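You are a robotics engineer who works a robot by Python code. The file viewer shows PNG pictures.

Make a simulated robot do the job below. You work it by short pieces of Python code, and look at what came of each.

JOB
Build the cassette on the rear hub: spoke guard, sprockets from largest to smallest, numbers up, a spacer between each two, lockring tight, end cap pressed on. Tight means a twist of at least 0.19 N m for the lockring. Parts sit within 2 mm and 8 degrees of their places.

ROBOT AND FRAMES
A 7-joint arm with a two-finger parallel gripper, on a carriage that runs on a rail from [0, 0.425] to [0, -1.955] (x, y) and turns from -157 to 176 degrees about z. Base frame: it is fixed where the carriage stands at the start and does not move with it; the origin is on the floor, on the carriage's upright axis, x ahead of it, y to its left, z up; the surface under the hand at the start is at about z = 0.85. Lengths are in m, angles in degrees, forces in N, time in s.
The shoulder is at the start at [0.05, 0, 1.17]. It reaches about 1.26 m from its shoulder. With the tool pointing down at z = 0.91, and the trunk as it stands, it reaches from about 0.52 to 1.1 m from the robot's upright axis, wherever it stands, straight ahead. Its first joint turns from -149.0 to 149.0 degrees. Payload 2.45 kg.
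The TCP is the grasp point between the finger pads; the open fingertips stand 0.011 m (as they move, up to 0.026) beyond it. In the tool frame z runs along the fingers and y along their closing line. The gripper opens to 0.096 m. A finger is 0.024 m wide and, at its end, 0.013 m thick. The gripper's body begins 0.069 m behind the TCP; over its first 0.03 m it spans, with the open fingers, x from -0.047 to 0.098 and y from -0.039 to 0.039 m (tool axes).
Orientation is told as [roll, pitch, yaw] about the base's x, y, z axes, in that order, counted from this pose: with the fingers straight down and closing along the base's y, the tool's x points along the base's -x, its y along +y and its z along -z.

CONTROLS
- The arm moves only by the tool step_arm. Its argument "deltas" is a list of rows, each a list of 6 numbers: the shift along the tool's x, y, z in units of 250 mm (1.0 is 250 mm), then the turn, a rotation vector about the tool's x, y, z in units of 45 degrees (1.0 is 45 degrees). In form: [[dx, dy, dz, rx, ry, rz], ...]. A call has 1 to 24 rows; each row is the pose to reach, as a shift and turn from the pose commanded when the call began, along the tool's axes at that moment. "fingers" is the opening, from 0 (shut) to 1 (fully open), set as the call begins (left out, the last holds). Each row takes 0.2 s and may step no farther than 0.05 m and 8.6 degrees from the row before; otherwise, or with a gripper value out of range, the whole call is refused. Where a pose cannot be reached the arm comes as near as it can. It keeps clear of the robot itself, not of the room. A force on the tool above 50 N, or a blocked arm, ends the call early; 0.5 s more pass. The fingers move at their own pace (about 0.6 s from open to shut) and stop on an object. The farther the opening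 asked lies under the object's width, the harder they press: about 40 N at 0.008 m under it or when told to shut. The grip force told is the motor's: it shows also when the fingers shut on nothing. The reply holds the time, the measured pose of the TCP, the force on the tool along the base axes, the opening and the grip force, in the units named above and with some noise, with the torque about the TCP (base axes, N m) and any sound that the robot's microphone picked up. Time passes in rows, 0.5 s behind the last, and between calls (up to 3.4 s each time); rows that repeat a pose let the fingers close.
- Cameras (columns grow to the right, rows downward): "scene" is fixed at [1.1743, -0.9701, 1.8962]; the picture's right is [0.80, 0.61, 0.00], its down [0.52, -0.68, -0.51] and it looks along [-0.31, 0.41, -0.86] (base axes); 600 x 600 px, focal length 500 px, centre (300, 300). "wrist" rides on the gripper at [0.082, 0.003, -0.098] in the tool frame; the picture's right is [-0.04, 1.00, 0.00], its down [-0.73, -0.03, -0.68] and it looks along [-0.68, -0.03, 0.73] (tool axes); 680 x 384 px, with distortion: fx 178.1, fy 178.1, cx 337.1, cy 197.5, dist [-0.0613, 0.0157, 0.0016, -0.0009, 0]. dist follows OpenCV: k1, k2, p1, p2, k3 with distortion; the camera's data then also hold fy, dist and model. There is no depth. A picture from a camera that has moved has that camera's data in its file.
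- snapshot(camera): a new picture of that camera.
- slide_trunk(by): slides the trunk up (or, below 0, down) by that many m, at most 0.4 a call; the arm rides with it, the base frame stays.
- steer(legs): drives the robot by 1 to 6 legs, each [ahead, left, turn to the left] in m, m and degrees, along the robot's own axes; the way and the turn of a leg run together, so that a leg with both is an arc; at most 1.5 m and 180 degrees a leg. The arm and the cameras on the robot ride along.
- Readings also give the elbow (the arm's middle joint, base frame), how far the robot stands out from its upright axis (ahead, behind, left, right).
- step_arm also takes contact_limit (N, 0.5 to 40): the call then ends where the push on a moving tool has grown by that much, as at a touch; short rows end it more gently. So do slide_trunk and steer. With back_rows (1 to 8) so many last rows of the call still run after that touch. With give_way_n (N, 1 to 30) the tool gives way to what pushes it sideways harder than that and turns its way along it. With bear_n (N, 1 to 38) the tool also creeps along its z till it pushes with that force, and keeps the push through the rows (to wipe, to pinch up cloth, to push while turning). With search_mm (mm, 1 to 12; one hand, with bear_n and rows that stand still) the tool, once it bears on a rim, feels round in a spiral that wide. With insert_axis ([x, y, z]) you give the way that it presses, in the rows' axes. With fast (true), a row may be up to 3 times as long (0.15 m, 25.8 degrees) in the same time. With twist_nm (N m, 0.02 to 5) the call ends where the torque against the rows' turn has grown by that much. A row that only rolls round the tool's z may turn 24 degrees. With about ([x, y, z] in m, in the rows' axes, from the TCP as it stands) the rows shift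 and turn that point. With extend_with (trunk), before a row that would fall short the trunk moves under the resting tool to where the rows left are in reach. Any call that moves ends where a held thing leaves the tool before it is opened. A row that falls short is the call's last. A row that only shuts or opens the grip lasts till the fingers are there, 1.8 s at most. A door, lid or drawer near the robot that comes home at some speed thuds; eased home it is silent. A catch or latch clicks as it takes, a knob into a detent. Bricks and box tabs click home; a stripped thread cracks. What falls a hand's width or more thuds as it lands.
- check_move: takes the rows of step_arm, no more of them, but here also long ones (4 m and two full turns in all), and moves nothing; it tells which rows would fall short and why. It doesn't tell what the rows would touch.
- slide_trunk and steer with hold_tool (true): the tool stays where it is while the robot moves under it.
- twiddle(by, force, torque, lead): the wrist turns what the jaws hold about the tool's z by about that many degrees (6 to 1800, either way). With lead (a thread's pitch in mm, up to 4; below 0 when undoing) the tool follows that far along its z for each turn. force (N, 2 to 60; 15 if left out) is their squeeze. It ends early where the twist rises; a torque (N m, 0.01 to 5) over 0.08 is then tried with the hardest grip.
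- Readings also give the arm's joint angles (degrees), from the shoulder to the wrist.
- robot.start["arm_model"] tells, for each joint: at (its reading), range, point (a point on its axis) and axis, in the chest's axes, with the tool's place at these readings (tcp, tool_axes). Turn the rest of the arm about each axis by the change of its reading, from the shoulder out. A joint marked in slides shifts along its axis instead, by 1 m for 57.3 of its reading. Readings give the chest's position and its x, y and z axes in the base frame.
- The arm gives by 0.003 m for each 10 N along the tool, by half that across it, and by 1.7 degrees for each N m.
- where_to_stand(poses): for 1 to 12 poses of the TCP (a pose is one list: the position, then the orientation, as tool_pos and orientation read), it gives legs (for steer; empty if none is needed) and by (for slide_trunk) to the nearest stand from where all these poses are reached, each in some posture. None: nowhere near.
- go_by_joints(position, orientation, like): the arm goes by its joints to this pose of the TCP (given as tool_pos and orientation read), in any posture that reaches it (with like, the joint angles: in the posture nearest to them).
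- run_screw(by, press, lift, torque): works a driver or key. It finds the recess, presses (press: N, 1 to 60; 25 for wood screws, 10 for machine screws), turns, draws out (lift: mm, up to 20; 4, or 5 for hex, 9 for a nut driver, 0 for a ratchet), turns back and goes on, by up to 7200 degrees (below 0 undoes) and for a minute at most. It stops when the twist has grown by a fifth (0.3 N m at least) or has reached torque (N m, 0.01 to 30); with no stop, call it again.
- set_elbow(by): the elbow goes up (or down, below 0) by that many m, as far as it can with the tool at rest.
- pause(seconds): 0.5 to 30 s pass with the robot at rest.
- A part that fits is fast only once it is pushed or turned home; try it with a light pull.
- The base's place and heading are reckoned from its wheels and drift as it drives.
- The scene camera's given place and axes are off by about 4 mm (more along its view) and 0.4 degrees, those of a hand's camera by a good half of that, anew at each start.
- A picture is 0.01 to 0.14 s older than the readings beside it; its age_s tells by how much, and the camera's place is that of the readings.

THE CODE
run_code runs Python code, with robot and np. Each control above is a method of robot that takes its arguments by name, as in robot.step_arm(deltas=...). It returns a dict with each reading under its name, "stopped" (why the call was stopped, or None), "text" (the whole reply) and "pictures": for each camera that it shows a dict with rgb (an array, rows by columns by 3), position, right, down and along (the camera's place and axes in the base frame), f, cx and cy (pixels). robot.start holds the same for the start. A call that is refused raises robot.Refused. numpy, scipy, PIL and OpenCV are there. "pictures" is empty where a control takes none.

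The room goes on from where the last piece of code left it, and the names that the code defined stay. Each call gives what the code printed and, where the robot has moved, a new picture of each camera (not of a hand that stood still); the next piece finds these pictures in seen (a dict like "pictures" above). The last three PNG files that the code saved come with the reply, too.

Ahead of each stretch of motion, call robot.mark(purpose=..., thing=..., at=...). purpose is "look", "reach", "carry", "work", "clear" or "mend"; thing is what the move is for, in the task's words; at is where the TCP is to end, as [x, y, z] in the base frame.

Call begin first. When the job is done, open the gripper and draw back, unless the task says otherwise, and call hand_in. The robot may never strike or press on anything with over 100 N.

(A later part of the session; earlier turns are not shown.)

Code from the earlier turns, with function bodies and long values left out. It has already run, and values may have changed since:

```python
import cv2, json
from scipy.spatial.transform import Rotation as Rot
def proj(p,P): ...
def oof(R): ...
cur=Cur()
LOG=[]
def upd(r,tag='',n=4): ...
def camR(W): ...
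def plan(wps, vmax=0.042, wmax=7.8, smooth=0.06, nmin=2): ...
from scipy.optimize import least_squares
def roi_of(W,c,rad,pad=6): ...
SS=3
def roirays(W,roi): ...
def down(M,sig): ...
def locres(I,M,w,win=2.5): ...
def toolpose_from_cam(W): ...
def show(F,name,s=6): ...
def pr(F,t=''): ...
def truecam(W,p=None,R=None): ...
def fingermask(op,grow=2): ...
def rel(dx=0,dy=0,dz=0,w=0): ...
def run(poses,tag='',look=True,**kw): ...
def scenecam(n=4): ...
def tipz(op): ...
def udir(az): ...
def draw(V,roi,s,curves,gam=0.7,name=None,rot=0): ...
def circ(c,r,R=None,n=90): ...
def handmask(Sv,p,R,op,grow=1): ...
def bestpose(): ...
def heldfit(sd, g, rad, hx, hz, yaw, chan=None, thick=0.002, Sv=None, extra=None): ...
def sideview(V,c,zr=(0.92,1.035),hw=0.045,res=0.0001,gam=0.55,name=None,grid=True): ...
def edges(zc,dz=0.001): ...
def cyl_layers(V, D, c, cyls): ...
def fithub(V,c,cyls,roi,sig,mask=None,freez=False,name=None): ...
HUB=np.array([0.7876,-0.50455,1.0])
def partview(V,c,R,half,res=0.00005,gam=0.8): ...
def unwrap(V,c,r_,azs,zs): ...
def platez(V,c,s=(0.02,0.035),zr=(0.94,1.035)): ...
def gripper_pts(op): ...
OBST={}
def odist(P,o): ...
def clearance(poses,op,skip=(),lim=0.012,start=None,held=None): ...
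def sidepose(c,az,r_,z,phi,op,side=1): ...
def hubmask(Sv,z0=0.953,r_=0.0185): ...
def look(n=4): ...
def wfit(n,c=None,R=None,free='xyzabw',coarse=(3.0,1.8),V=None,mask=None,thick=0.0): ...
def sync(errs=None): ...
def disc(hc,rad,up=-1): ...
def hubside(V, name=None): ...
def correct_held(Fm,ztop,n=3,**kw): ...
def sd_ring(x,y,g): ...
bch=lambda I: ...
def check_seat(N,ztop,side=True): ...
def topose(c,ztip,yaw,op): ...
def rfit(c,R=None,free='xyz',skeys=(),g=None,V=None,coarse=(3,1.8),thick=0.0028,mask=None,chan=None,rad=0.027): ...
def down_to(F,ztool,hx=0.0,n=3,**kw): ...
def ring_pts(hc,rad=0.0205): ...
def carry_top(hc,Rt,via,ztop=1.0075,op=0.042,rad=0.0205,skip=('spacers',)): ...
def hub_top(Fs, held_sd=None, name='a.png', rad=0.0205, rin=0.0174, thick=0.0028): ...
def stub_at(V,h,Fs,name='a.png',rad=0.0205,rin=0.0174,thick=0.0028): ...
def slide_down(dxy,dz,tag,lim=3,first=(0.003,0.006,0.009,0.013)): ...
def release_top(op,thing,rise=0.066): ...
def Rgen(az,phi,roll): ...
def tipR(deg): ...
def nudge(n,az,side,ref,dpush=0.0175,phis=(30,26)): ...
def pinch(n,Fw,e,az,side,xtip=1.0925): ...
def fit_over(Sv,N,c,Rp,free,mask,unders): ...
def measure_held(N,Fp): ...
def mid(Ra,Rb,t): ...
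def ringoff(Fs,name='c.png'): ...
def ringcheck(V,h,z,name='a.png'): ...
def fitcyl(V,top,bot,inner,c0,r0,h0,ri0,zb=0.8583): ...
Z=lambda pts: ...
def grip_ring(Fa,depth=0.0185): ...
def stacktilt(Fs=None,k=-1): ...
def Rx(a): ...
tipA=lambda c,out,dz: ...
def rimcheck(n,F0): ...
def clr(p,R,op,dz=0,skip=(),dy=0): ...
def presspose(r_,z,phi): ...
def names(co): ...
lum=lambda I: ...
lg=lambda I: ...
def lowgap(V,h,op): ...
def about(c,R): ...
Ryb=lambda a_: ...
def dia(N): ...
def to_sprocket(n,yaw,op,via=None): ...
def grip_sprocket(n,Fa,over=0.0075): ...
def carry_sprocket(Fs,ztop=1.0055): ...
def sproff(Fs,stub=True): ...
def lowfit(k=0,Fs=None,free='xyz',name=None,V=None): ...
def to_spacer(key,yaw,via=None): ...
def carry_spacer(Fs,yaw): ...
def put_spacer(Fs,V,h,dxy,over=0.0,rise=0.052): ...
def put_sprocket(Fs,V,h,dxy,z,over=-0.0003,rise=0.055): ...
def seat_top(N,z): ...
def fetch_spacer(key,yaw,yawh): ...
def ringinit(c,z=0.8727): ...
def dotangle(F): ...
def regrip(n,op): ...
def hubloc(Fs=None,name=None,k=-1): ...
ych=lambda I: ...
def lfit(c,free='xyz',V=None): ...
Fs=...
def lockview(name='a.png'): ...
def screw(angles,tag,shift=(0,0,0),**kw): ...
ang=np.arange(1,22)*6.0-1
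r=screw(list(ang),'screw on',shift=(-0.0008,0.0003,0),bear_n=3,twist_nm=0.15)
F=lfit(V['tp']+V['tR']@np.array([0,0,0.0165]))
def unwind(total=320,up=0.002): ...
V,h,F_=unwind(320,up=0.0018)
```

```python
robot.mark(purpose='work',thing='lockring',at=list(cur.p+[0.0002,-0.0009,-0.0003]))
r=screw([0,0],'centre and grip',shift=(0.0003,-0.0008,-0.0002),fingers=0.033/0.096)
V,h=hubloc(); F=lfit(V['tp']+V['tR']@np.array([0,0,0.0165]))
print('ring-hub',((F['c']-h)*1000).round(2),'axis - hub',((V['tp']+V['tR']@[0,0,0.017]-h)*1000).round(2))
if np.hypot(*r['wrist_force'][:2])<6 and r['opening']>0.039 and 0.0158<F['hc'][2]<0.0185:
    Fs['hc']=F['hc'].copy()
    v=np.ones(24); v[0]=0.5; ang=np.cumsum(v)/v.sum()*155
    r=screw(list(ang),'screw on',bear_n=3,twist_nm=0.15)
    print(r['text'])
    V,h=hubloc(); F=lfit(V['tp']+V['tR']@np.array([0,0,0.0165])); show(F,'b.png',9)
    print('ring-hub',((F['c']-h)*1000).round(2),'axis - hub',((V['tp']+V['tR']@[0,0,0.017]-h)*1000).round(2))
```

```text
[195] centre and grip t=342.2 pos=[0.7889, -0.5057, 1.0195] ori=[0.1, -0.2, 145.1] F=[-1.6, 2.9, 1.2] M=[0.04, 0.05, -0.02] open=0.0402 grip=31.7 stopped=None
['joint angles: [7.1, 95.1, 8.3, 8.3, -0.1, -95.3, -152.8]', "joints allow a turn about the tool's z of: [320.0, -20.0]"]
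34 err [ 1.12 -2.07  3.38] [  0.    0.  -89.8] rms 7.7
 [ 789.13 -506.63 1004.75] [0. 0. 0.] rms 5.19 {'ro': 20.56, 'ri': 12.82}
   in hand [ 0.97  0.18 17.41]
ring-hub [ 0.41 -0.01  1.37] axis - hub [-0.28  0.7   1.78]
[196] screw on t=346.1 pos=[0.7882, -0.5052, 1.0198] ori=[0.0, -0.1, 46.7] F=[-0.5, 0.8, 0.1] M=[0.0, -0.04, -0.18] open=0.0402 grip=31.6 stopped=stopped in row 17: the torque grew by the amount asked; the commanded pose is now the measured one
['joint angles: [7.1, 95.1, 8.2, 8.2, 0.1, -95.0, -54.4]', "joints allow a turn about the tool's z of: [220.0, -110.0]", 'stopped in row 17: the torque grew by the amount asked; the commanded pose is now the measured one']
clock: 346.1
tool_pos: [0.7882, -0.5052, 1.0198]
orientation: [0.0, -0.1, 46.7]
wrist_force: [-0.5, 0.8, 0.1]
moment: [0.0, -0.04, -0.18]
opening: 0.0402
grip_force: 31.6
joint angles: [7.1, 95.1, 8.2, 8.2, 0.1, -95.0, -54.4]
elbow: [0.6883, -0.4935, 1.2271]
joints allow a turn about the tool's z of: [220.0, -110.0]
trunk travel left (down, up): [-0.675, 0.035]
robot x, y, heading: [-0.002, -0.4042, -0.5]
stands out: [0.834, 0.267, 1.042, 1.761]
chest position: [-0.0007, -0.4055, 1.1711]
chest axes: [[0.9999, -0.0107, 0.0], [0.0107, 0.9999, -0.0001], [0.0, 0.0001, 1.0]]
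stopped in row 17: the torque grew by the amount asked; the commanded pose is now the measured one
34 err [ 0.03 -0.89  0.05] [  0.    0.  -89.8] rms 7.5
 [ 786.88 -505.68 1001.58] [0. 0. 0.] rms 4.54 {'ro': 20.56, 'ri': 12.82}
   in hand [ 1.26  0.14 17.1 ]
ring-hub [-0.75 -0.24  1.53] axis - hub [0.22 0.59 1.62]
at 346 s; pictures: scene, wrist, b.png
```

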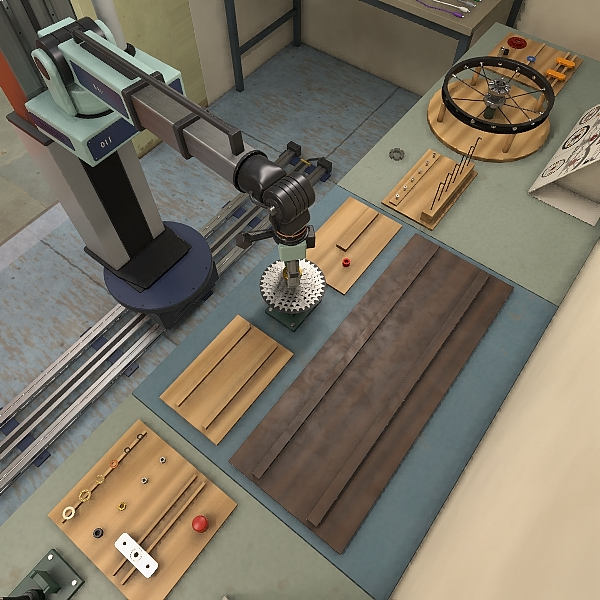

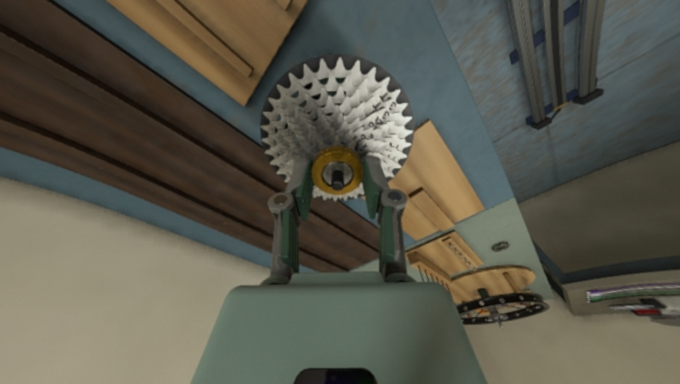

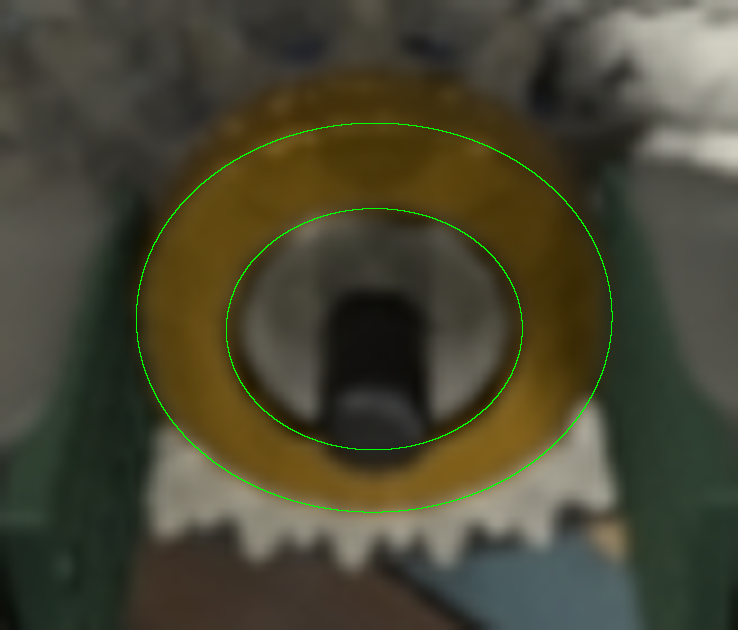

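```python
def nudge(a,n=4):
    r=robot.step_arm(deltas=[[0,0,0,0,0,a/45.]]*n)
    cur.R=cur.R@Rot.from_rotvec([0,0,np.radians(a)]).as_matrix()
    print(a,'yaw',r['orientation'][2],'q7',r['joint angles'][6],'F',r['wrist_force'],'M',r['moment'],r['stopped'],[l for l in r['text'].split('\n') if l.split(':')[0] not in ('clock','tool_pos','orientation','wrist_force','moment','opening','grip_force','joint angles','elbow','trunk travel left (down, up)','robot x, y, heading','stands out','chest position','chest axes',"joints allow a turn about the tool's z of")])
    return r
robot.mark(purpose='work',thing='lockring',at=list(cur.p))
r=nudge(1.0)
print(r['text'])
```

```text
1.0 yaw 46.8 q7 -54.5 F [-0.6, -0.5, 1.8] M [0.0, 0.01, 0.15] None ['mean force: [0.06, -0.05, 2.1]']
clock: 347.0
tool_pos: [0.7881, -0.5052, 1.0198]
orientation: [-0.1, -0.1, 46.8]
wrist_force: [-0.6, -0.5, 1.8]
mean force: [0.06, -0.05, 2.1]
moment: [0.0, 0.01, 0.15]
opening: 0.0402
grip_force: 31.3
joint angles: [7.1, 95.0, 8.2, 8.2, 0.1, -95.0, -54.5]
elbow: [0.6898, -0.4935, 1.2267]
joints allow a turn about the tool's z of: [220.0, -110.0]
trunk travel left (down, up): [-0.675, 0.035]
robot x, y, heading: [-0.002, -0.4042, -0.5]
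stands out: [0.834, 0.267, 1.042, 1.761]
chest position: [-0.0009, -0.4056, 1.1712]
chest axes: [[0.9999, -0.0106, 0.0002], [0.0106, 0.9999, 0.0], [-0.0002, 0.0, 1.0]]
at 347 s; pictures: scene, wrist
```

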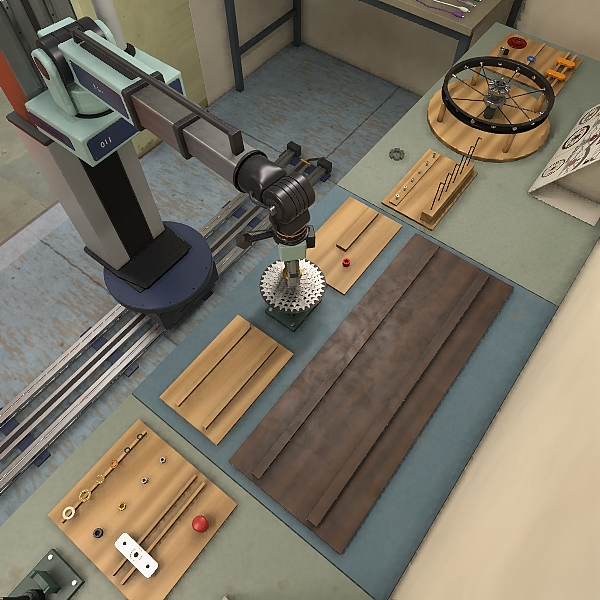

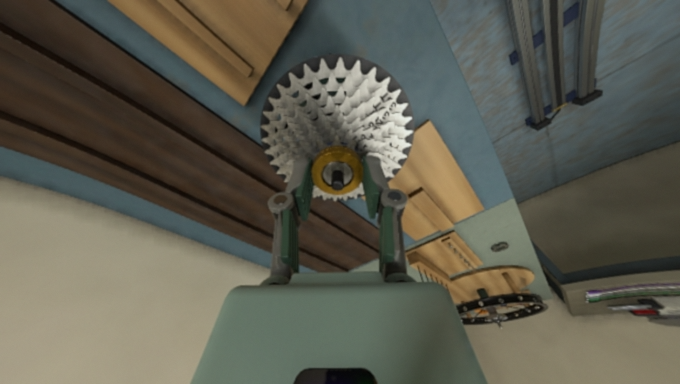

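```python
r=nudge(0.6)
```

```text
0.6 yaw 46.0 q7 -53.7 F [-3.3, 0.7, 0.2] M [0.01, -0.02, 0.24] None ['mean force: [-2.77, 0.3, -0.12]']
at 348 s; pictures: scene, wrist
```

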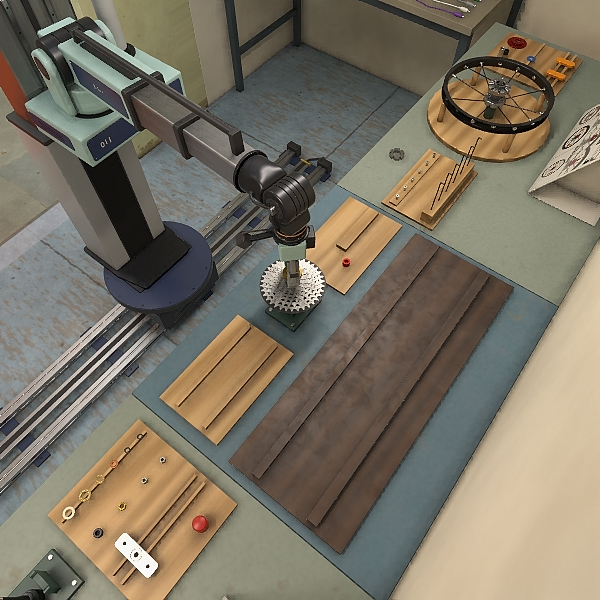

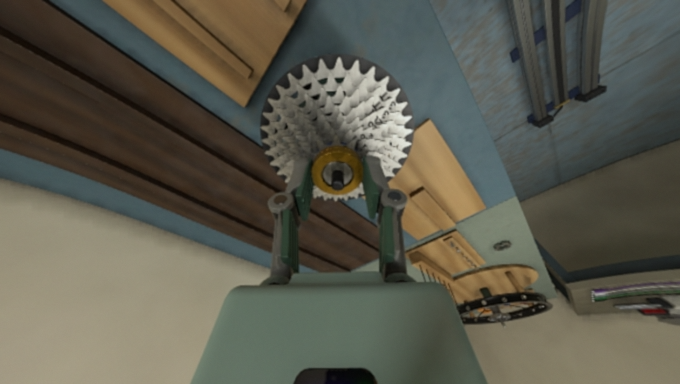

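```python
r=nudge(1.2)
```

```text
1.2 yaw 44.9 q7 -52.6 F [-1.6, -0.7, 1.0] M [0.03, 0.03, 0.23] None ['mean force: [-2.18, -0.9, 0.05]']
at 349 s; pictures: scene, wrist
```

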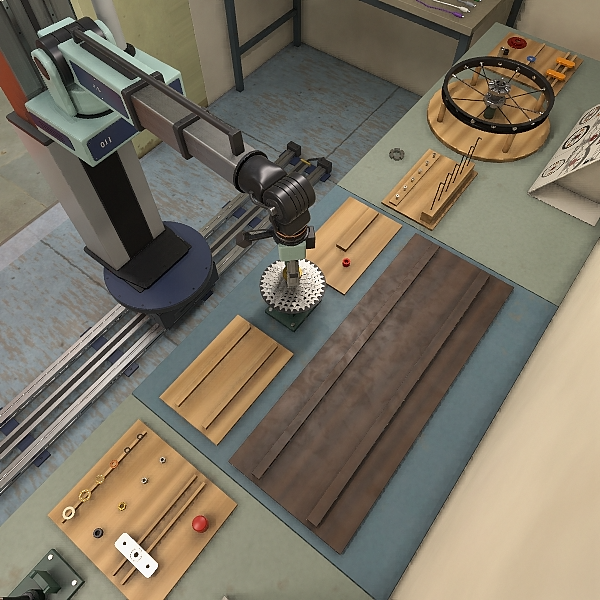

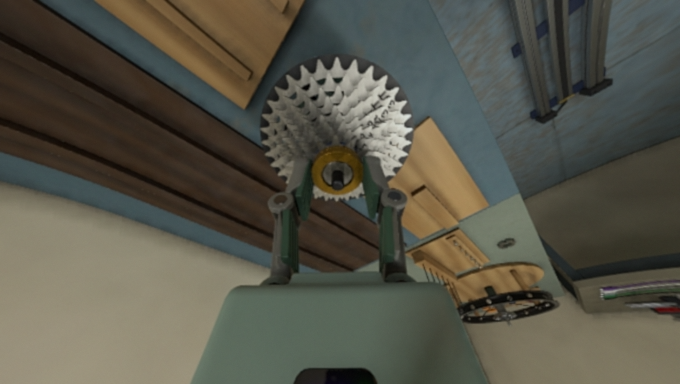

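```python
def turn_read(a):
    rows=[[0,0,0,0,0,x/45.] for x in list(np.linspace(0,a,max(2,int(a/1.7)+2))[1:])+[a,a]]
    r=robot.step_arm(deltas=rows)
    cur.R=cur.R@Rot.from_rotvec([0,0,np.radians(a)]).as_matrix()
    print(a,'yaw',r['orientation'][2],'q7',r['joint angles'][6],'F',r['wrist_force'],'M',r['moment'],r['stopped'],[l for l in r['text'].split('\n') if l.split(':')[0] not in ('clock','tool_pos','orientation','wrist_force','moment','opening','grip_force','joint angles','elbow','trunk travel left (down, up)','robot x, y, heading','stands out','chest position','chest axes',"joints allow a turn about the tool's z of")])
    return r
r=turn_read(5.0)
s=robot.snapshot(camera='wrist'); print(s['text'])
```

```text
5.0 yaw 40.1 q7 -47.8 F [0.4, 0.7, 0.2] M [0.01, 0.0, 0.27] None ['mean force: [-0.87, 0.06, 0.01]']
taken
at 350 s; pictures: scene, wrist
```

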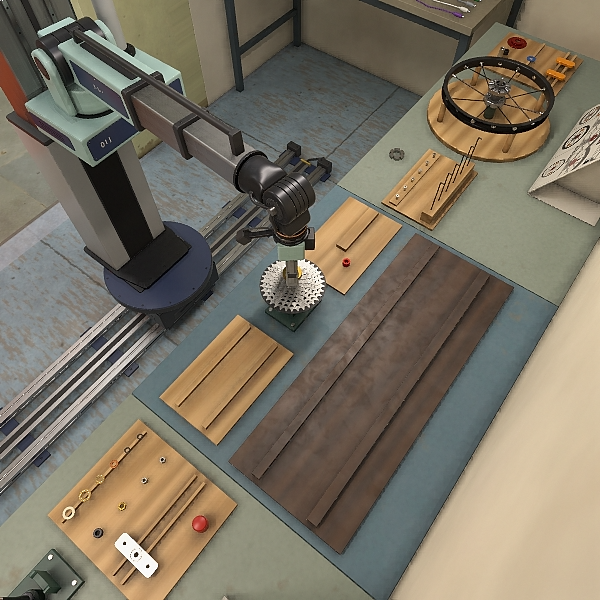

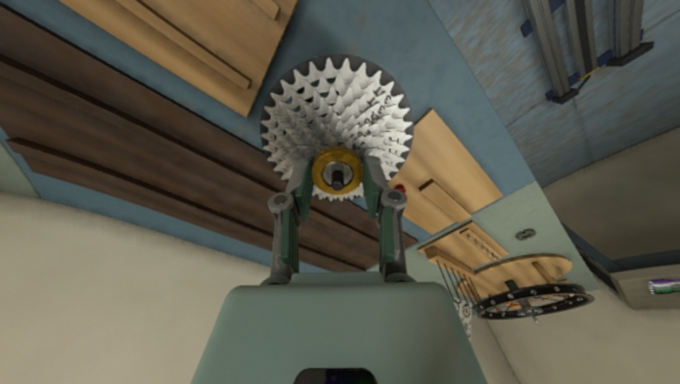

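```python
r=turn_read(6.0)
```

```text
6.0 yaw 34.1 q7 -41.8 F [-1.3, -1.7, -0.2] M [0.08, 0.03, 0.33] None ['mean force: [-1.6, -1.16, 0.02]']
at 351 s; pictures: scene, wrist
```

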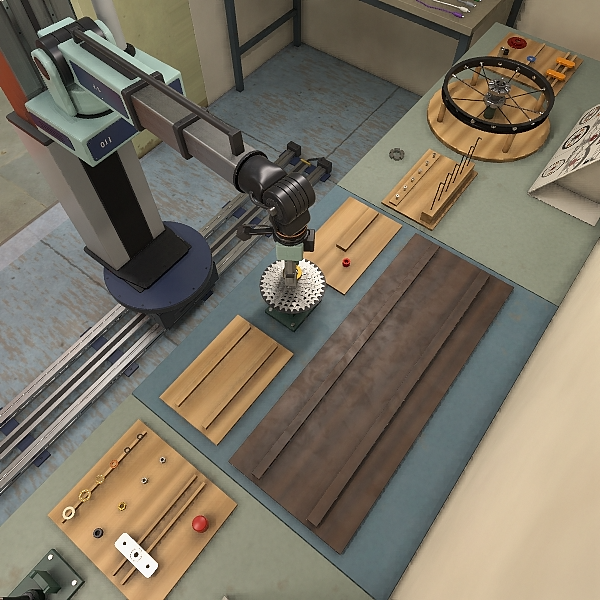

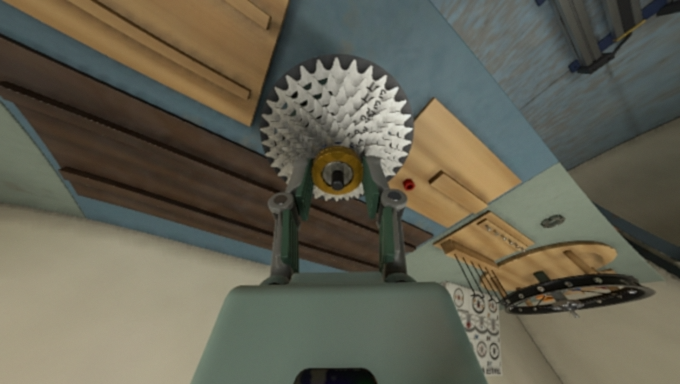

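```python
print(OBST)
W=upd(r,'tight')
q,Q=toolpose_from_cam(W); print(cur.p,q,cur.mp,oof(cur.R),oof(Q))
Vs=scenecam()
c0=np.array([0.819,-0.331,0.8706])
uv=proj(Vs,c0[None])[0]; print(uv)
draw(Vs,(int(uv[0])-25,int(uv[1])-25,int(uv[0])+25,int(uv[1])+25),14,[(circ(c0,0.0093),(0,255,0)),(circ(c0-[0,0,0.0123],0.0093),(0,255,255))],name='a.png')
V=truecam(cur.W); uv=proj(V,c0[None])[0]
draw(V,(int(uv[0])-25,int(uv[1])-25,int(uv[0])+25,int(uv[1])+25),14,[(circ(c0,0.0093),(0,255,0)),(circ(c0-[0,0,0.0123],0.0093),(0,255,255))],name='b.png')
```

```text
{'hub': ('c', array([ 0.7876, -0.5046]), 0.0175, 0.85, 1.0), 'axle': ('c', array([ 0.7876, -0.5046]), 0.005, 0.85, 1.015), 'guard': ('c', array([ 0.7876, -0.5046]), 0.075, 0.9495, 0.952), 'table': ('b', (0.645, 1.25), (-2, 0.5), (0, 0.8523)), 'board': ('b', (0.905, 1.181), (-0.87, -0.137), (0, 0.8583)), 'board2': ('b', (0.697, 0.868), (-0.404, -0.14), (0, 0.8583)), 'board3': ('b', (0.697, 0.868), (-0.87, -0.6), (0, 0.8583)), 'railF': ('b', (1.0975, 1.1215), (-0.86, -0.146), (0, 0.8703)), 'railN': ('b', (0.961, 0.981), (-0.86, -0.146), (0, 0.8703)), 'wall': ('b', (1.235, 2), (-2, 1), (0, 3)), 'spacers': ('b', (0.715, 0.853), (-0.86, -0.61), (0, 0.874)), 'small': ('b', (0.74, 0.835), (-0.375, -0.14), (0, 0.873)), 'stack': ('c', array([ 0.7876, -0.5046]), 0.072, 0.952, 0.956), 'stack2': ('c', array([ 0.7876, -0.5046]), 0.064, 0.956, 0.9605), 'stack3': ('c', array([ 0.7876, -0.5046]), 0.056, 0.96, 0.9652), 'stack4': ('c', array([ 0.7876, -0.5046]), 0.05, 0.965, 0.97), 'stack5': ('c', array([ 0.7876, -0.5046]), np.float64(0.04389207795652285), 0.9695, 0.9747), 'stack6': ('c', array([ 0.7876, -0.5046]), np.float64(0.03986819256796207), 0.9732, 0.9783999999999999), 'stack7': ('c', array([ 0.7876, -0.5046]), np.float64(0.03584902618631713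), 0.9777, 0.9829), 'stack8': ('c', array([ 0.7876, -0.5046]), np.float64(0.03183664096721183), 0.9817, 0.9869), 'stack9': ('c', array([ 0.7876, -0.5046]), np.float64(0.027834515987742336), 0.9862, 0.9914)}
[197] tight t=351.2 pos=[0.7882, -0.5052, 1.0198] ori=[0.3, 0.0, 34.1] F=[-1.3, -1.7, -0.2] M=[0.08, 0.03, 0.33] open=0.0402 grip=31.4 stopped=None
[ 0.788  -0.505   1.0192] [ 0.7872 -0.5053  1.0193] [ 0.7882 -0.5052  1.0198] [ 0.0361 -0.0706 32.9478] [ 0.2441 -0.0076 34.1024]
[345.5318 261.4202]
at 351 s; pictures: a.png, b.png
```

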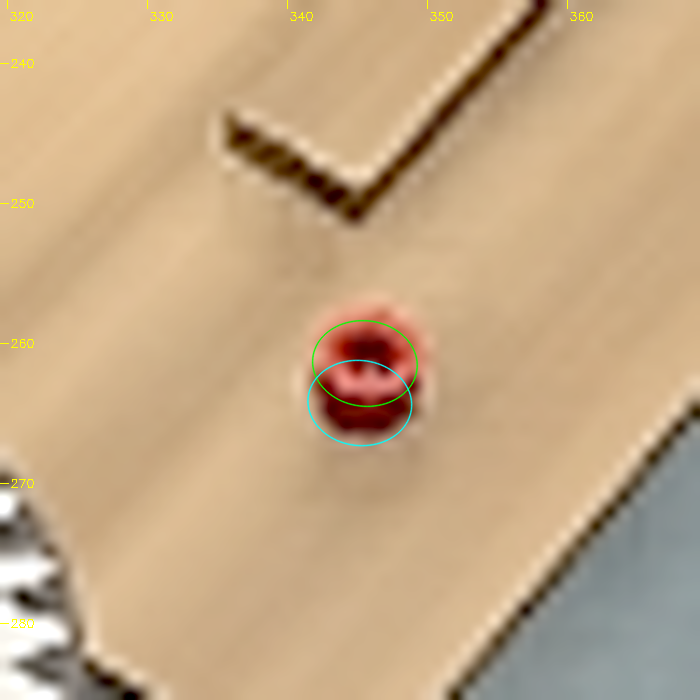

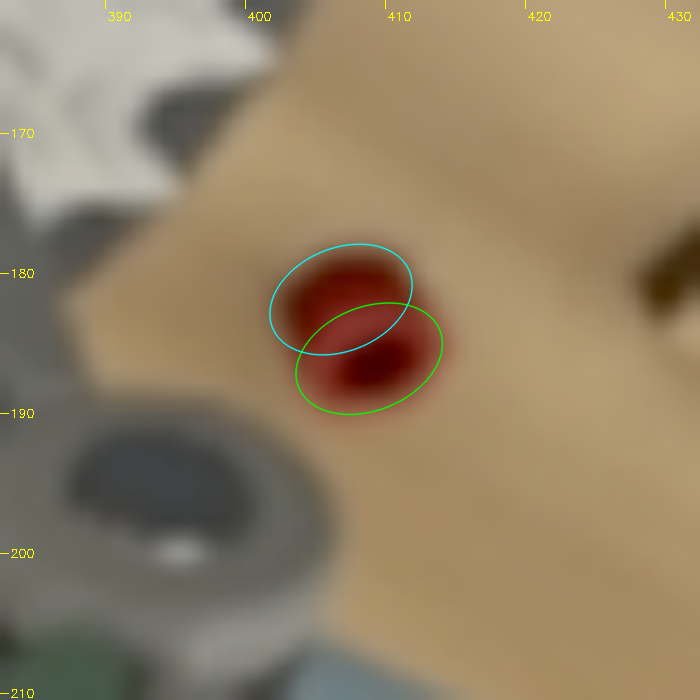

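```python
OBST['lock']=('c',HUB[:2].copy(),0.0206,0.991,1.0012)
OBST['small']=('b',(0.778,0.802),(-0.303,-0.14),(0,0.8703))
CAP=np.array([0.8195,-0.3308,0.8706])
pt,Rt=topose(CAP,0.8706+0.008,-20,0.036)
p_up=cur.p+[0,0,0.04]
ps=plan([(p_up,cur.R),(np.r_[cur.p[0]+0.015,cur.p[1]+0.09,1.068],mid(cur.R,Rt,0.45)),(pt+[0,0,0.11],Rt),(pt+[0,0,0.02],Rt)],vmax=0.04,smooth=0.07)+[(pt+[0,0,0.008],Rt),(pt+[0,0,0.002],Rt),(pt,Rt)]
clearance(ps,0.052,lim=0.02)
print(len(ps)); 
for p,R in ps: print(p.round(4),oof(R).round(1))
```

```text
clearance: {'finger-lock': (np.float64(4.9), 0), 'finger-stack9': (np.float64(6.2), 0), 'finger-hub': (np.float64(8.0), 0), 'finger-stack8': (np.float64(10.7), 0), 'finger-stack7': (np.float64(14.7), 0), 'finger-small': (np.float64(18.2), 15), 'finger-stack6': (np.float64(19.2), 0), 'finger-axle': (np.float64(19.3), 1)}
16
[ 0.7881 -0.5045  1.031 ] [ 0.  -0.1 32.9]
[ 0.7891 -0.4988  1.0523] [ 0.  -0.1 32.8]
[ 0.7925 -0.478   1.0616] [ 0.  -0.1 25.9]
[ 0.7969 -0.4521  1.0644] [ 0.  -0.  18.9]
[ 0.8012 -0.4263  1.0658] [ 0. -0. 12.]
[ 0.8053 -0.4036  1.06  ] [ 0.  -0.   5.1]
[ 0.8092 -0.3833  1.048 ] [ 0.  -0.  -1.9]
[ 0.8132 -0.3632  1.0354] [ 0.  -0.  -8.8]
[ 0.8169 -0.344   1.0219] [  0.   -0.  -15.7]
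[ 0.8192 -0.3325  0.9995] [  0.   0. -20.]
[ 0.8195 -0.3308  0.9659] [  0.   0. -20.]
[ 0.8195 -0.3308  0.9375] [  0.   0. -20.]
[ 0.8195 -0.3308  0.9251] [  0.   0. -20.]
[ 0.8195 -0.3308  0.9131] [  0.   0. -20.]
[ 0.8195 -0.3308  0.9071] [  0.   0. -20.]
[ 0.8195 -0.3308  0.9051] [  0.   0. -20.]
at 351 s; pictures: none, as the robot has not moved
```

```python
robot.mark(purpose='clear',thing='lockring',at=list(ps[1][0]))
run([rel()],'release',fingers=0.052/0.096,look=False)
robot.mark(purpose='reach',thing='end cap',at=list(pt-[0,0,0.0155]))
r=run(ps,'to end cap')
V=truecam(cur.W); uv=proj(V,CAP[None])[0]
rch=lambda I:(I[...,0]-I[...,1])[...,None]
draw(V,(int(uv[0])-30,int(uv[1])-32,int(uv[0])+30,int(uv[1])+28),14,[(circ(CAP,0.0093),(0,255,0)),(circ(CAP,0.0047),(0,255,0)),(circ(CAP-[0,0,0.0123],0.0093),(0,255,255))],name='b.png')
```

```text
[198] release t=352.0 pos=[0.7887, -0.5048, 1.0198] ori=[0.2, -0.1, 33.5] F=[0.5, 0.0, -0.7] M=[0.02, 0.03, 0.0] open=0.0523 grip=0.0 stopped=None
    ['mean force: [-0.6, -0.59, -0.1]']
    cmd [ 788.  -505.  1019.2] [ 0.04 -0.07 32.95] cam-pose [ 787.9 -504.6 1020.1] [ 0.26 -0.12 33.56]
[199] to end cap t=355.6 pos=[0.8183, -0.3314, 0.9054] ori=[0.1, 0.2, -19.6] F=[0.0, -0.3, -0.4] M=[-0.01, -0.01, 0.0] open=0.0523 grip=0.1 stopped=None
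    cmd [ 819.5 -330.8  905.1] [  0.   0. -20.] cam-pose [ 817.3 -329.8  906.2] [  0.04   0.06 -19.52]
at 356 s; pictures: scene, wrist, b.png
```

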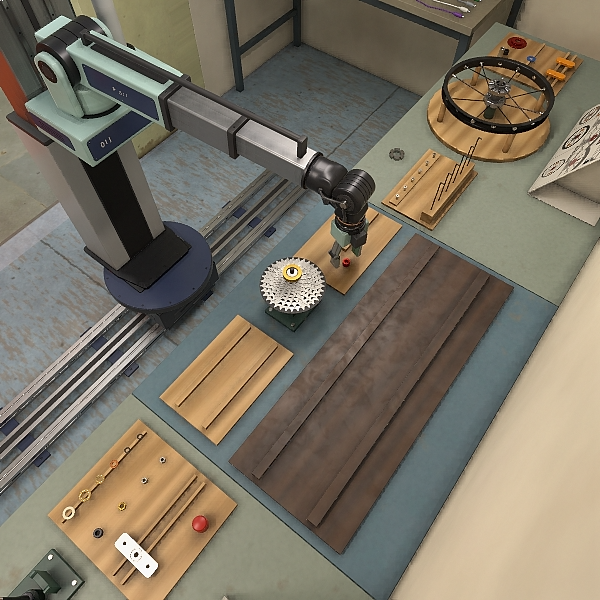

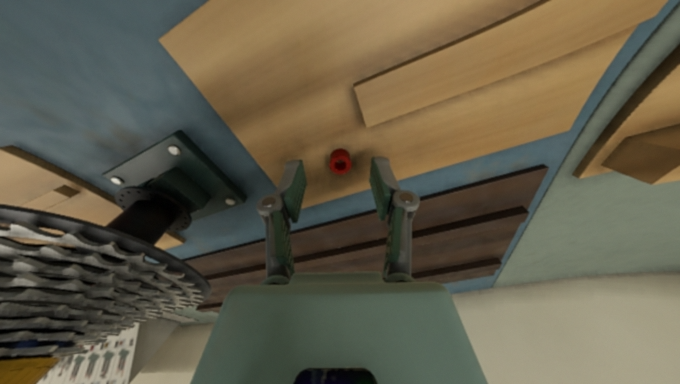

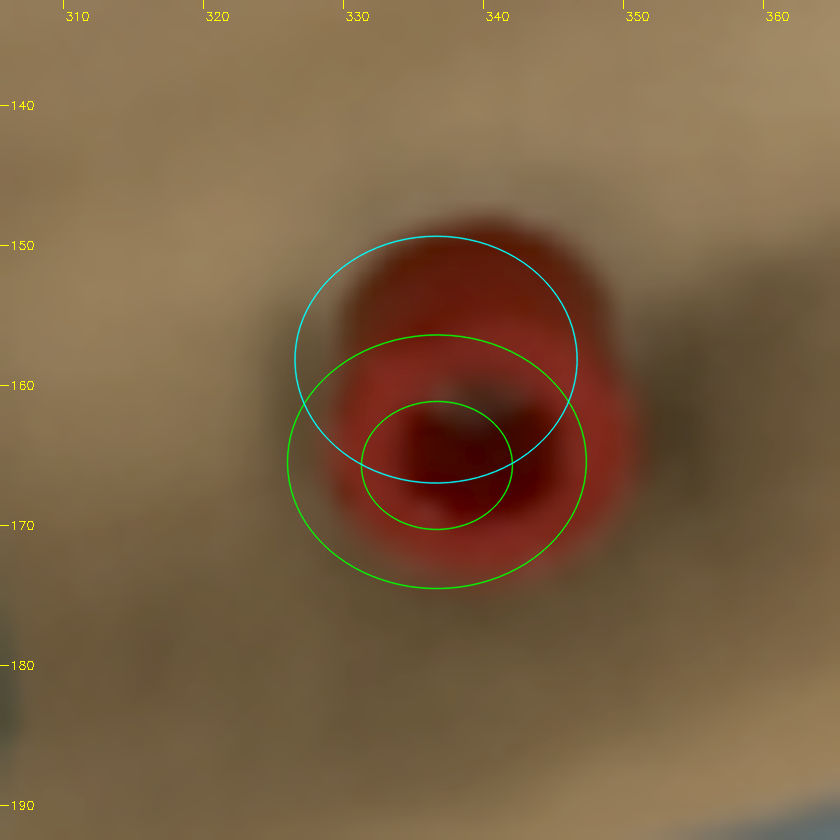

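```python
def redness(I): return (255*(I[...,0]-I[...,1])/(I[...,0]+I[...,1]+25))[...,None]
x0,y0,x1,y1=310,135,370,190
im=redness(V['rgb'][y0:y1,x0:x1].astype(float))[...,0]
from PIL import Image
Image.fromarray(np.clip(im*1.6,0,255).astype(np.uint8)).resize((60*14,55*14),Image.BICUBIC).save('a.png')
```

```text
at 356 s; pictures: a.png
```

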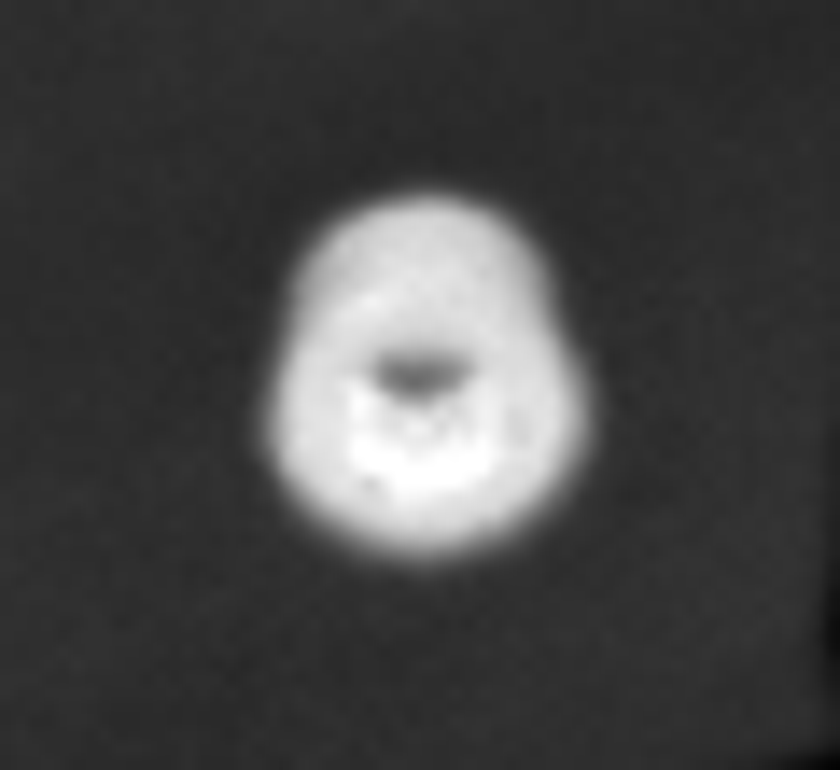

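```python
def capcover(V,D,c,Rp,g):
    Rc=camR(V); d=D@(Rp.T@Rc).T; o=Rp.T@(V['position']-c); out=None
    lay=[(0,g['rf']),(-g['hf'],g['rf'])]+[(z,g['rb']) for z in np.linspace(-g['hf'],-g['h'],7)]
    for zz,ro in lay:
        t=(zz-o[2])/d[...,2]; rr=np.hypot(o[0]+t*d[...,0],o[1]+t*d[...,1]); s=np.maximum(rr-ro,g['ri']-rr)
        out=s if out is None else np.minimum(out,s)
    gy,gx=np.gradient(out); gg=np.maximum(np.hypot(gx,gy),0.35*np.abs(t)/178/SS)
    return np.clip(0.5-out/(1.5*gg),0,1)
def capfit(V,c,g,free='xy',skeys=(),Rp=None,mask=None,chan=redness,sig=0.9):
    Rp=np.eye(3) if Rp is None else Rp
    roi=roi_of(V,np.array(c)-[0,0,0.006],0.019); D=roirays(V,roi); x0,y0,x1,y1=roi
    I=chan(V['rgb'][y0:y1,x0:x1].astype(float)); w=np.ones(I.shape[:2]) if mask is None else mask[y0:y1,x0:x1].astype(float); n=len(free)
    def unpack(x):
        d=dict(zip(free,x)); gg=dict(g)
        for i,k in enumerate(skeys): gg[k]=gg[k]+x[n+i]*1e-3
        return np.array(c)+np.array([d.get('x',0),d.get('y',0),d.get('z',0)])*1e-3,Rot.from_rotvec([d.get('a',0),d.get('b',0),0],degrees=True).as_matrix()@Rp,gg
    M=lambda x: capcover(V,D,*unpack(x))
    x=np.zeros(n+len(skeys))
    for sg in (3,1.8,sig):
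        Ib=cv2.GaussianBlur(I,(0,0),np.sqrt(sg**2-sig**2)).reshape(I.shape) if sg>sig else I
        m=down(M(x),sg+0.7); ww=w*((m>0.02)&(m<0.98))
        f=lambda x: np.concatenate([locres(Ib,down(M(x),sg),ww,1.5+sg*1.5)[ww>0].ravel(),x*0.3])
        s=least_squares(lambda x:f(x-20),x+20,diff_step=2e-3,loss='soft_l1',f_scale=3,max_nfev=25); x=s.x-20
    cc,RR,gg=unpack(x)
    F=dict(c=cc,R=RR,g=gg,rms=float(np.sqrt(np.mean(s.fun**2))),roi=roi,M=M(x),ori=Rot.from_matrix(RR).as_euler('xyz',degrees=True),V=V)
    F['hc']=V['tR'].T@(cc-V['tp']); F['hR']=V['tR'].T@RR; pr(F); print('   in hand',(F['hc']*1000).round(2)); return F
GC=dict(rf=0.0098,hf=0.002,rb=0.0088,h=0.0123,ri=0.0047)
Fc=capfit(V,CAP+[0.002,0.002,0],GC,'xy',('rf','rb','h','ri')); show(Fc,'a.png',14)
# earlier pictures that show the cap closely or from low down
cand=[]
for i,W in enumerate(LOG):
    try: Vi=truecam(W)
    except Exception: continue
    d=CAP-Vi['position']; dist=np.linalg.norm(d); 
    if d@Vi['along']/dist<0.5: continue
    uv=proj(Vi,CAP[None])[0]
    if dist<0.2 and 10<uv[0]<670 and 10<uv[1]<374: cand.append((i,W['tag'],round(dist,3),round(np.degrees(np.arcsin(-d[2]/dist))),uv.round()))
for c_ in cand: print(c_)
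```

```text
[ 819.74 -327.86  870.6 ] [0. 0. 0.] rms 4.86 {'rf': 9.5, 'hf': 2.0, 'rb': 8.57, 'h': 13.16, 'ri': 5.45}
   in hand [-1.68  2.63 35.61]
(3, 'above guard', np.float64(0.162), 61, array([210.,  42.]))
(4, 'over guard windows', np.float64(0.138), 56, array([175.,  35.]))
(5, 'in windows', np.float64(0.136), 55, array([168.,  31.]))
(6, 'in windows', np.float64(0.136), 54, array([167.,  34.]))
(7, 'recentre', np.float64(0.138), 55, array([176.,  44.]))
(8, 'in windows', np.float64(0.137), 55, array([176.,  43.]))
(9, 'recentre', np.float64(0.136), 54, array([171.,  42.]))
(10, 'in windows', np.float64(0.139), 55, array([173.,  38.]))
(11, 'lean', np.float64(0.146), 56, array([186.,  44.]))
(12, 'lean', np.float64(0.181), 56, array([235.,  77.]))
(13, 'corners in', np.float64(0.178), 55, array([233.,  76.]))
(74, 'draw out', np.float64(0.197), 33, array([481., 310.]))
(112, 'down round part', np.float64(0.197), 32, array([556., 155.]))
(113, 'grip', np.float64(0.197), 32, array([556., 155.]))
(177, 'above lockring', np.float64(0.149), 62, array([271., 126.]))
(178, 'down round part', np.float64(0.13), 57, array([265., 144.]))
(179, 'grip', np.float64(0.131), 57, array([265., 143.]))
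(199, 'to end cap', np.float64(0.158), 57, array([337., 166.]))
at 356 s; pictures: a.png
```

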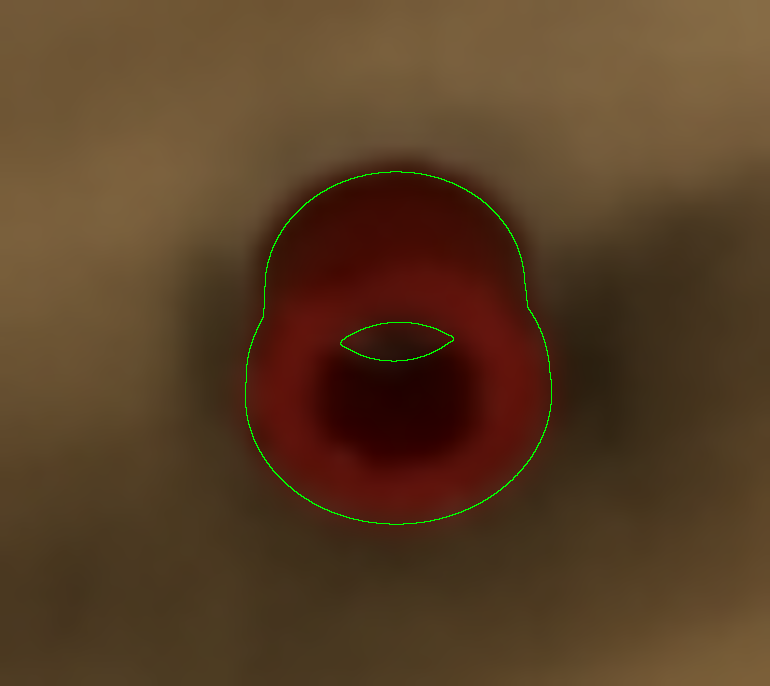

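```python
tiles=[]
for i in (179,177,113,74,4,199):
    Vi=truecam(LOG[i]); uv=proj(Vi,(CAP+[0,0.002,-0.006])[None])[0].round().astype(int)
    a=Vi['rgb'][max(0,uv[1]-20):uv[1]+20,uv[0]-20:uv[0]+20].astype(float)
    a=(255*(a/a.max())**0.7).astype(np.uint8)
    tiles.append(np.array(Image.fromarray(a).resize((400,400),Image.BICUBIC)))
Image.fromarray(np.vstack([np.hstack(tiles[:3]),np.hstack(tiles[3:])])).save('a.png')
for i in (179,177,4):
    capfit(truecam(LOG[i]),CAP+[0.0,0.002,0],GC,'xy',('rf','rb','h','ri'))
```

```text
[ 820.62 -329.66  870.6 ] [0. 0. 0.] rms 4.27 {'rf': 9.37, 'hf': 2.0, 'rb': 8.55, 'h': 13.91, 'ri': 4.7}
   in hand [ 32.35 -48.09  13.2 ]
 [ 820.54 -330.75  870.6 ] [0. 0. 0.] rms 7.69 {'rf': 9.38, 'hf': 2.0, 'rb': 9.2, 'h': 11.19, 'ri': 4.3}
   in hand [ 36.15 -48.42  34.94]
 [ 820.91 -328.83  870.6 ] [0. 0. 0.] rms 5.03 {'rf': 9.37, 'hf': 2.0, 'rb': 9.17, 'h': 12.79, 'ri': 5.26}
   in hand [ 86.18 -75.75  17.42]
at 356 s; pictures: a.png
```

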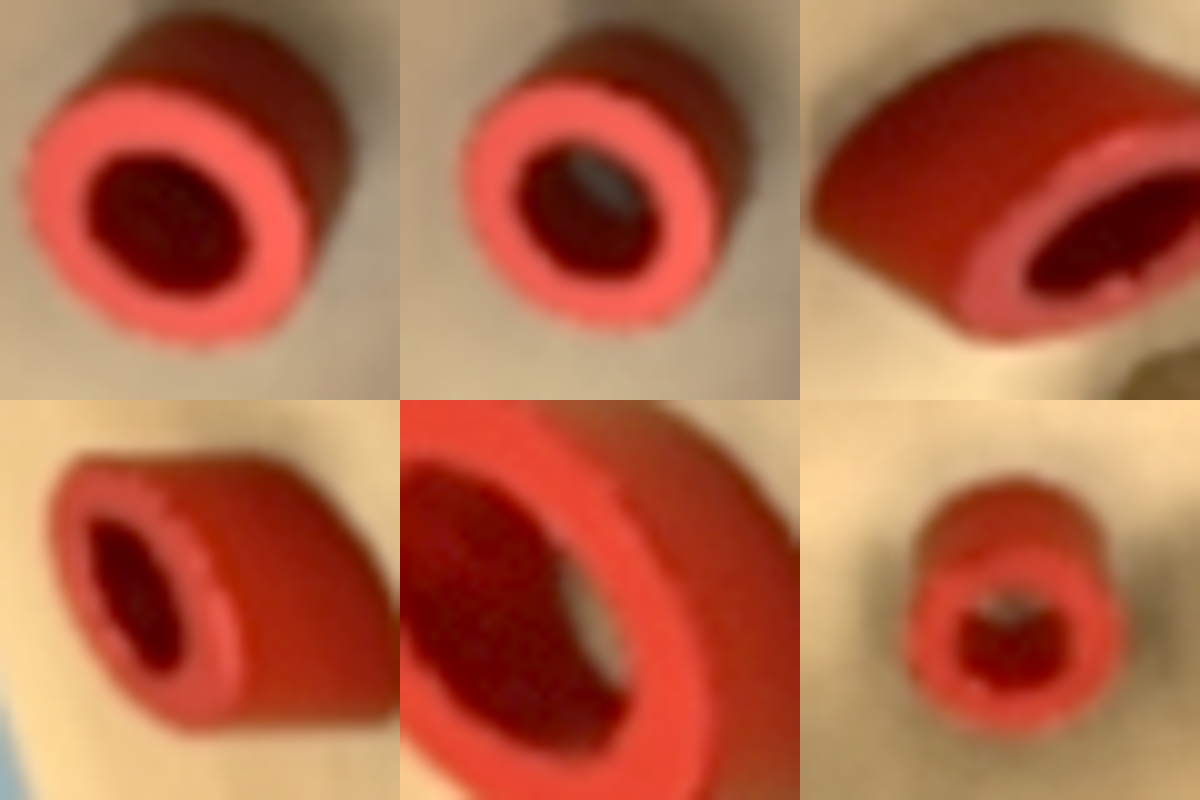

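```python
GC=dict(rf=0.00925,hf=0.002,rb=0.00915,h=0.0127,ri=0.0053)
Fc=capfit(V,np.array([0.8197,-0.3279,0.871]),GC,'xy')
print(tipz(0.0185))
r=down_to(Fc,0.0178,fingers=0.032/0.096,contact_limit=6)
V=truecam(cur.W); m=fingermask(V['opening'])
Fc2=capfit(V,Fc['c'],GC,'xy',mask=m); Fc3=capfit(V,Fc['c'],GC,'xyz',mask=m); show(Fc2,'a.png',12)
```

```text
[ 819.79 -327.93  871.  ] [0. 0. 0.] rms 5.56 {'rf': 9.25, 'hf': 2.0, 'rb': 9.15, 'h': 12.7, 'ri': 5.3}
   in hand [-1.75  2.58 35.21]
0.027138410071677582
[200] down round part t=356.8 pos=[0.8196, -0.3285, 0.8884] ori=[0.1, 0.2, -19.6] F=[-0.4, 0.7, 0.7] M=[0.03, -0.01, 0.01] open=0.0318 grip=0.1 stopped=None
    cmd [ 822.  -329.   887.7] [  0.   0. -20.] cam-pose [ 820.7 -330.1  889.4] [ -0.07   0.2  -19.54]
 [ 820.17 -330.68  871.  ] [0. 0. 0.] rms 6.26 {'rf': 9.25, 'hf': 2.0, 'rb': 9.15, 'h': 12.7, 'ri': 5.3}
   in hand [ 0.27 -0.66 18.42]
 [ 820.24 -330.73  870.88] [0. 0. 0.] rms 6.30 {'rf': 9.25, 'hf': 2.0, 'rb': 9.15, 'h': 12.7, 'ri': 5.3}
   in hand [ 0.19 -0.69 18.54]
at 357 s; pictures: scene, wrist, a.png
```

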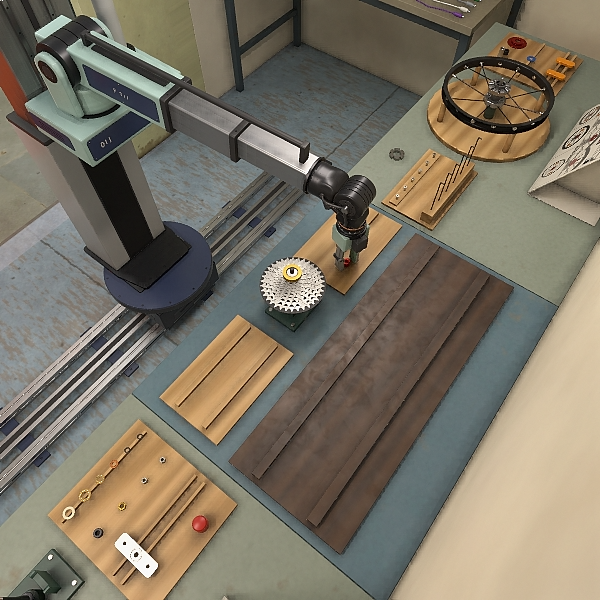

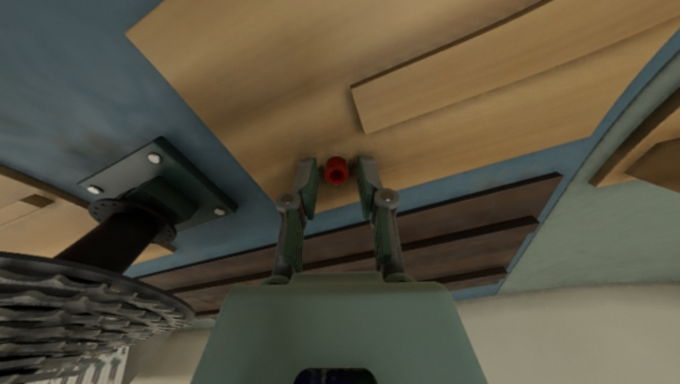

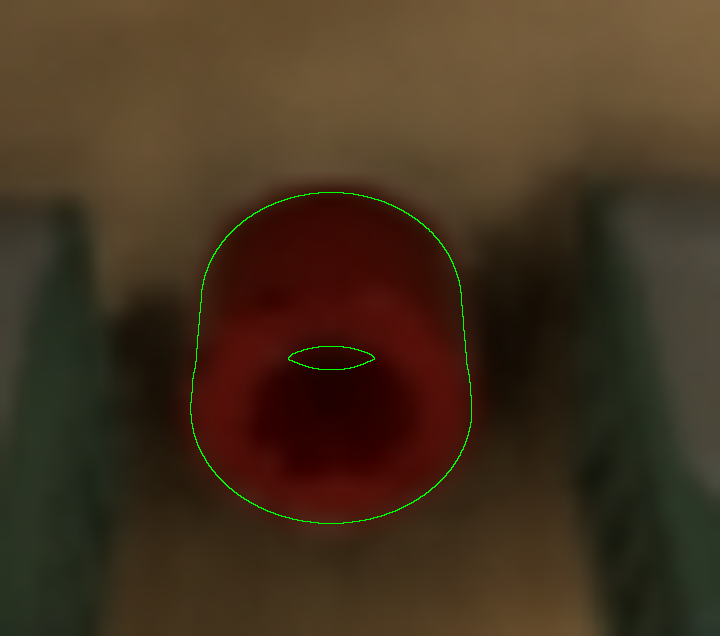

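```python
r=run([rel(0,0,0.3)]*2,'grip',fingers=0.0105/0.096)
V=truecam(cur.W); m=fingermask(V['opening'])
Fc=capfit(V,V['tp']+V['tR']@[0.0002,0,0.0182],GC,'xy',mask=m); show(Fc,'a.png',12)
```

```text
[201] grip t=357.8 pos=[0.8215, -0.3292, 0.8888] ori=[0.1, 0.2, -19.6] F=[0.3, -0.4, 0.1] M=[0.01, 0.0, 0.0] open=0.0184 grip=34.0 stopped=None
    cmd [ 822.  -329.   887.4] [  0.   0. -20.] cam-pose [ 820.1 -327.4  888.3] [ -0.05   0.13 -19.55]
 [ 820.24 -327.4   870.12] [0. 0. 0.] rms 4.17 {'rf': 9.25, 'hf': 2.0, 'rb': 9.15, 'h': 12.7, 'ri': 5.3}
   in hand [-0.14  0.03 18.2 ]
at 358 s; pictures: scene, wrist, a.png
```

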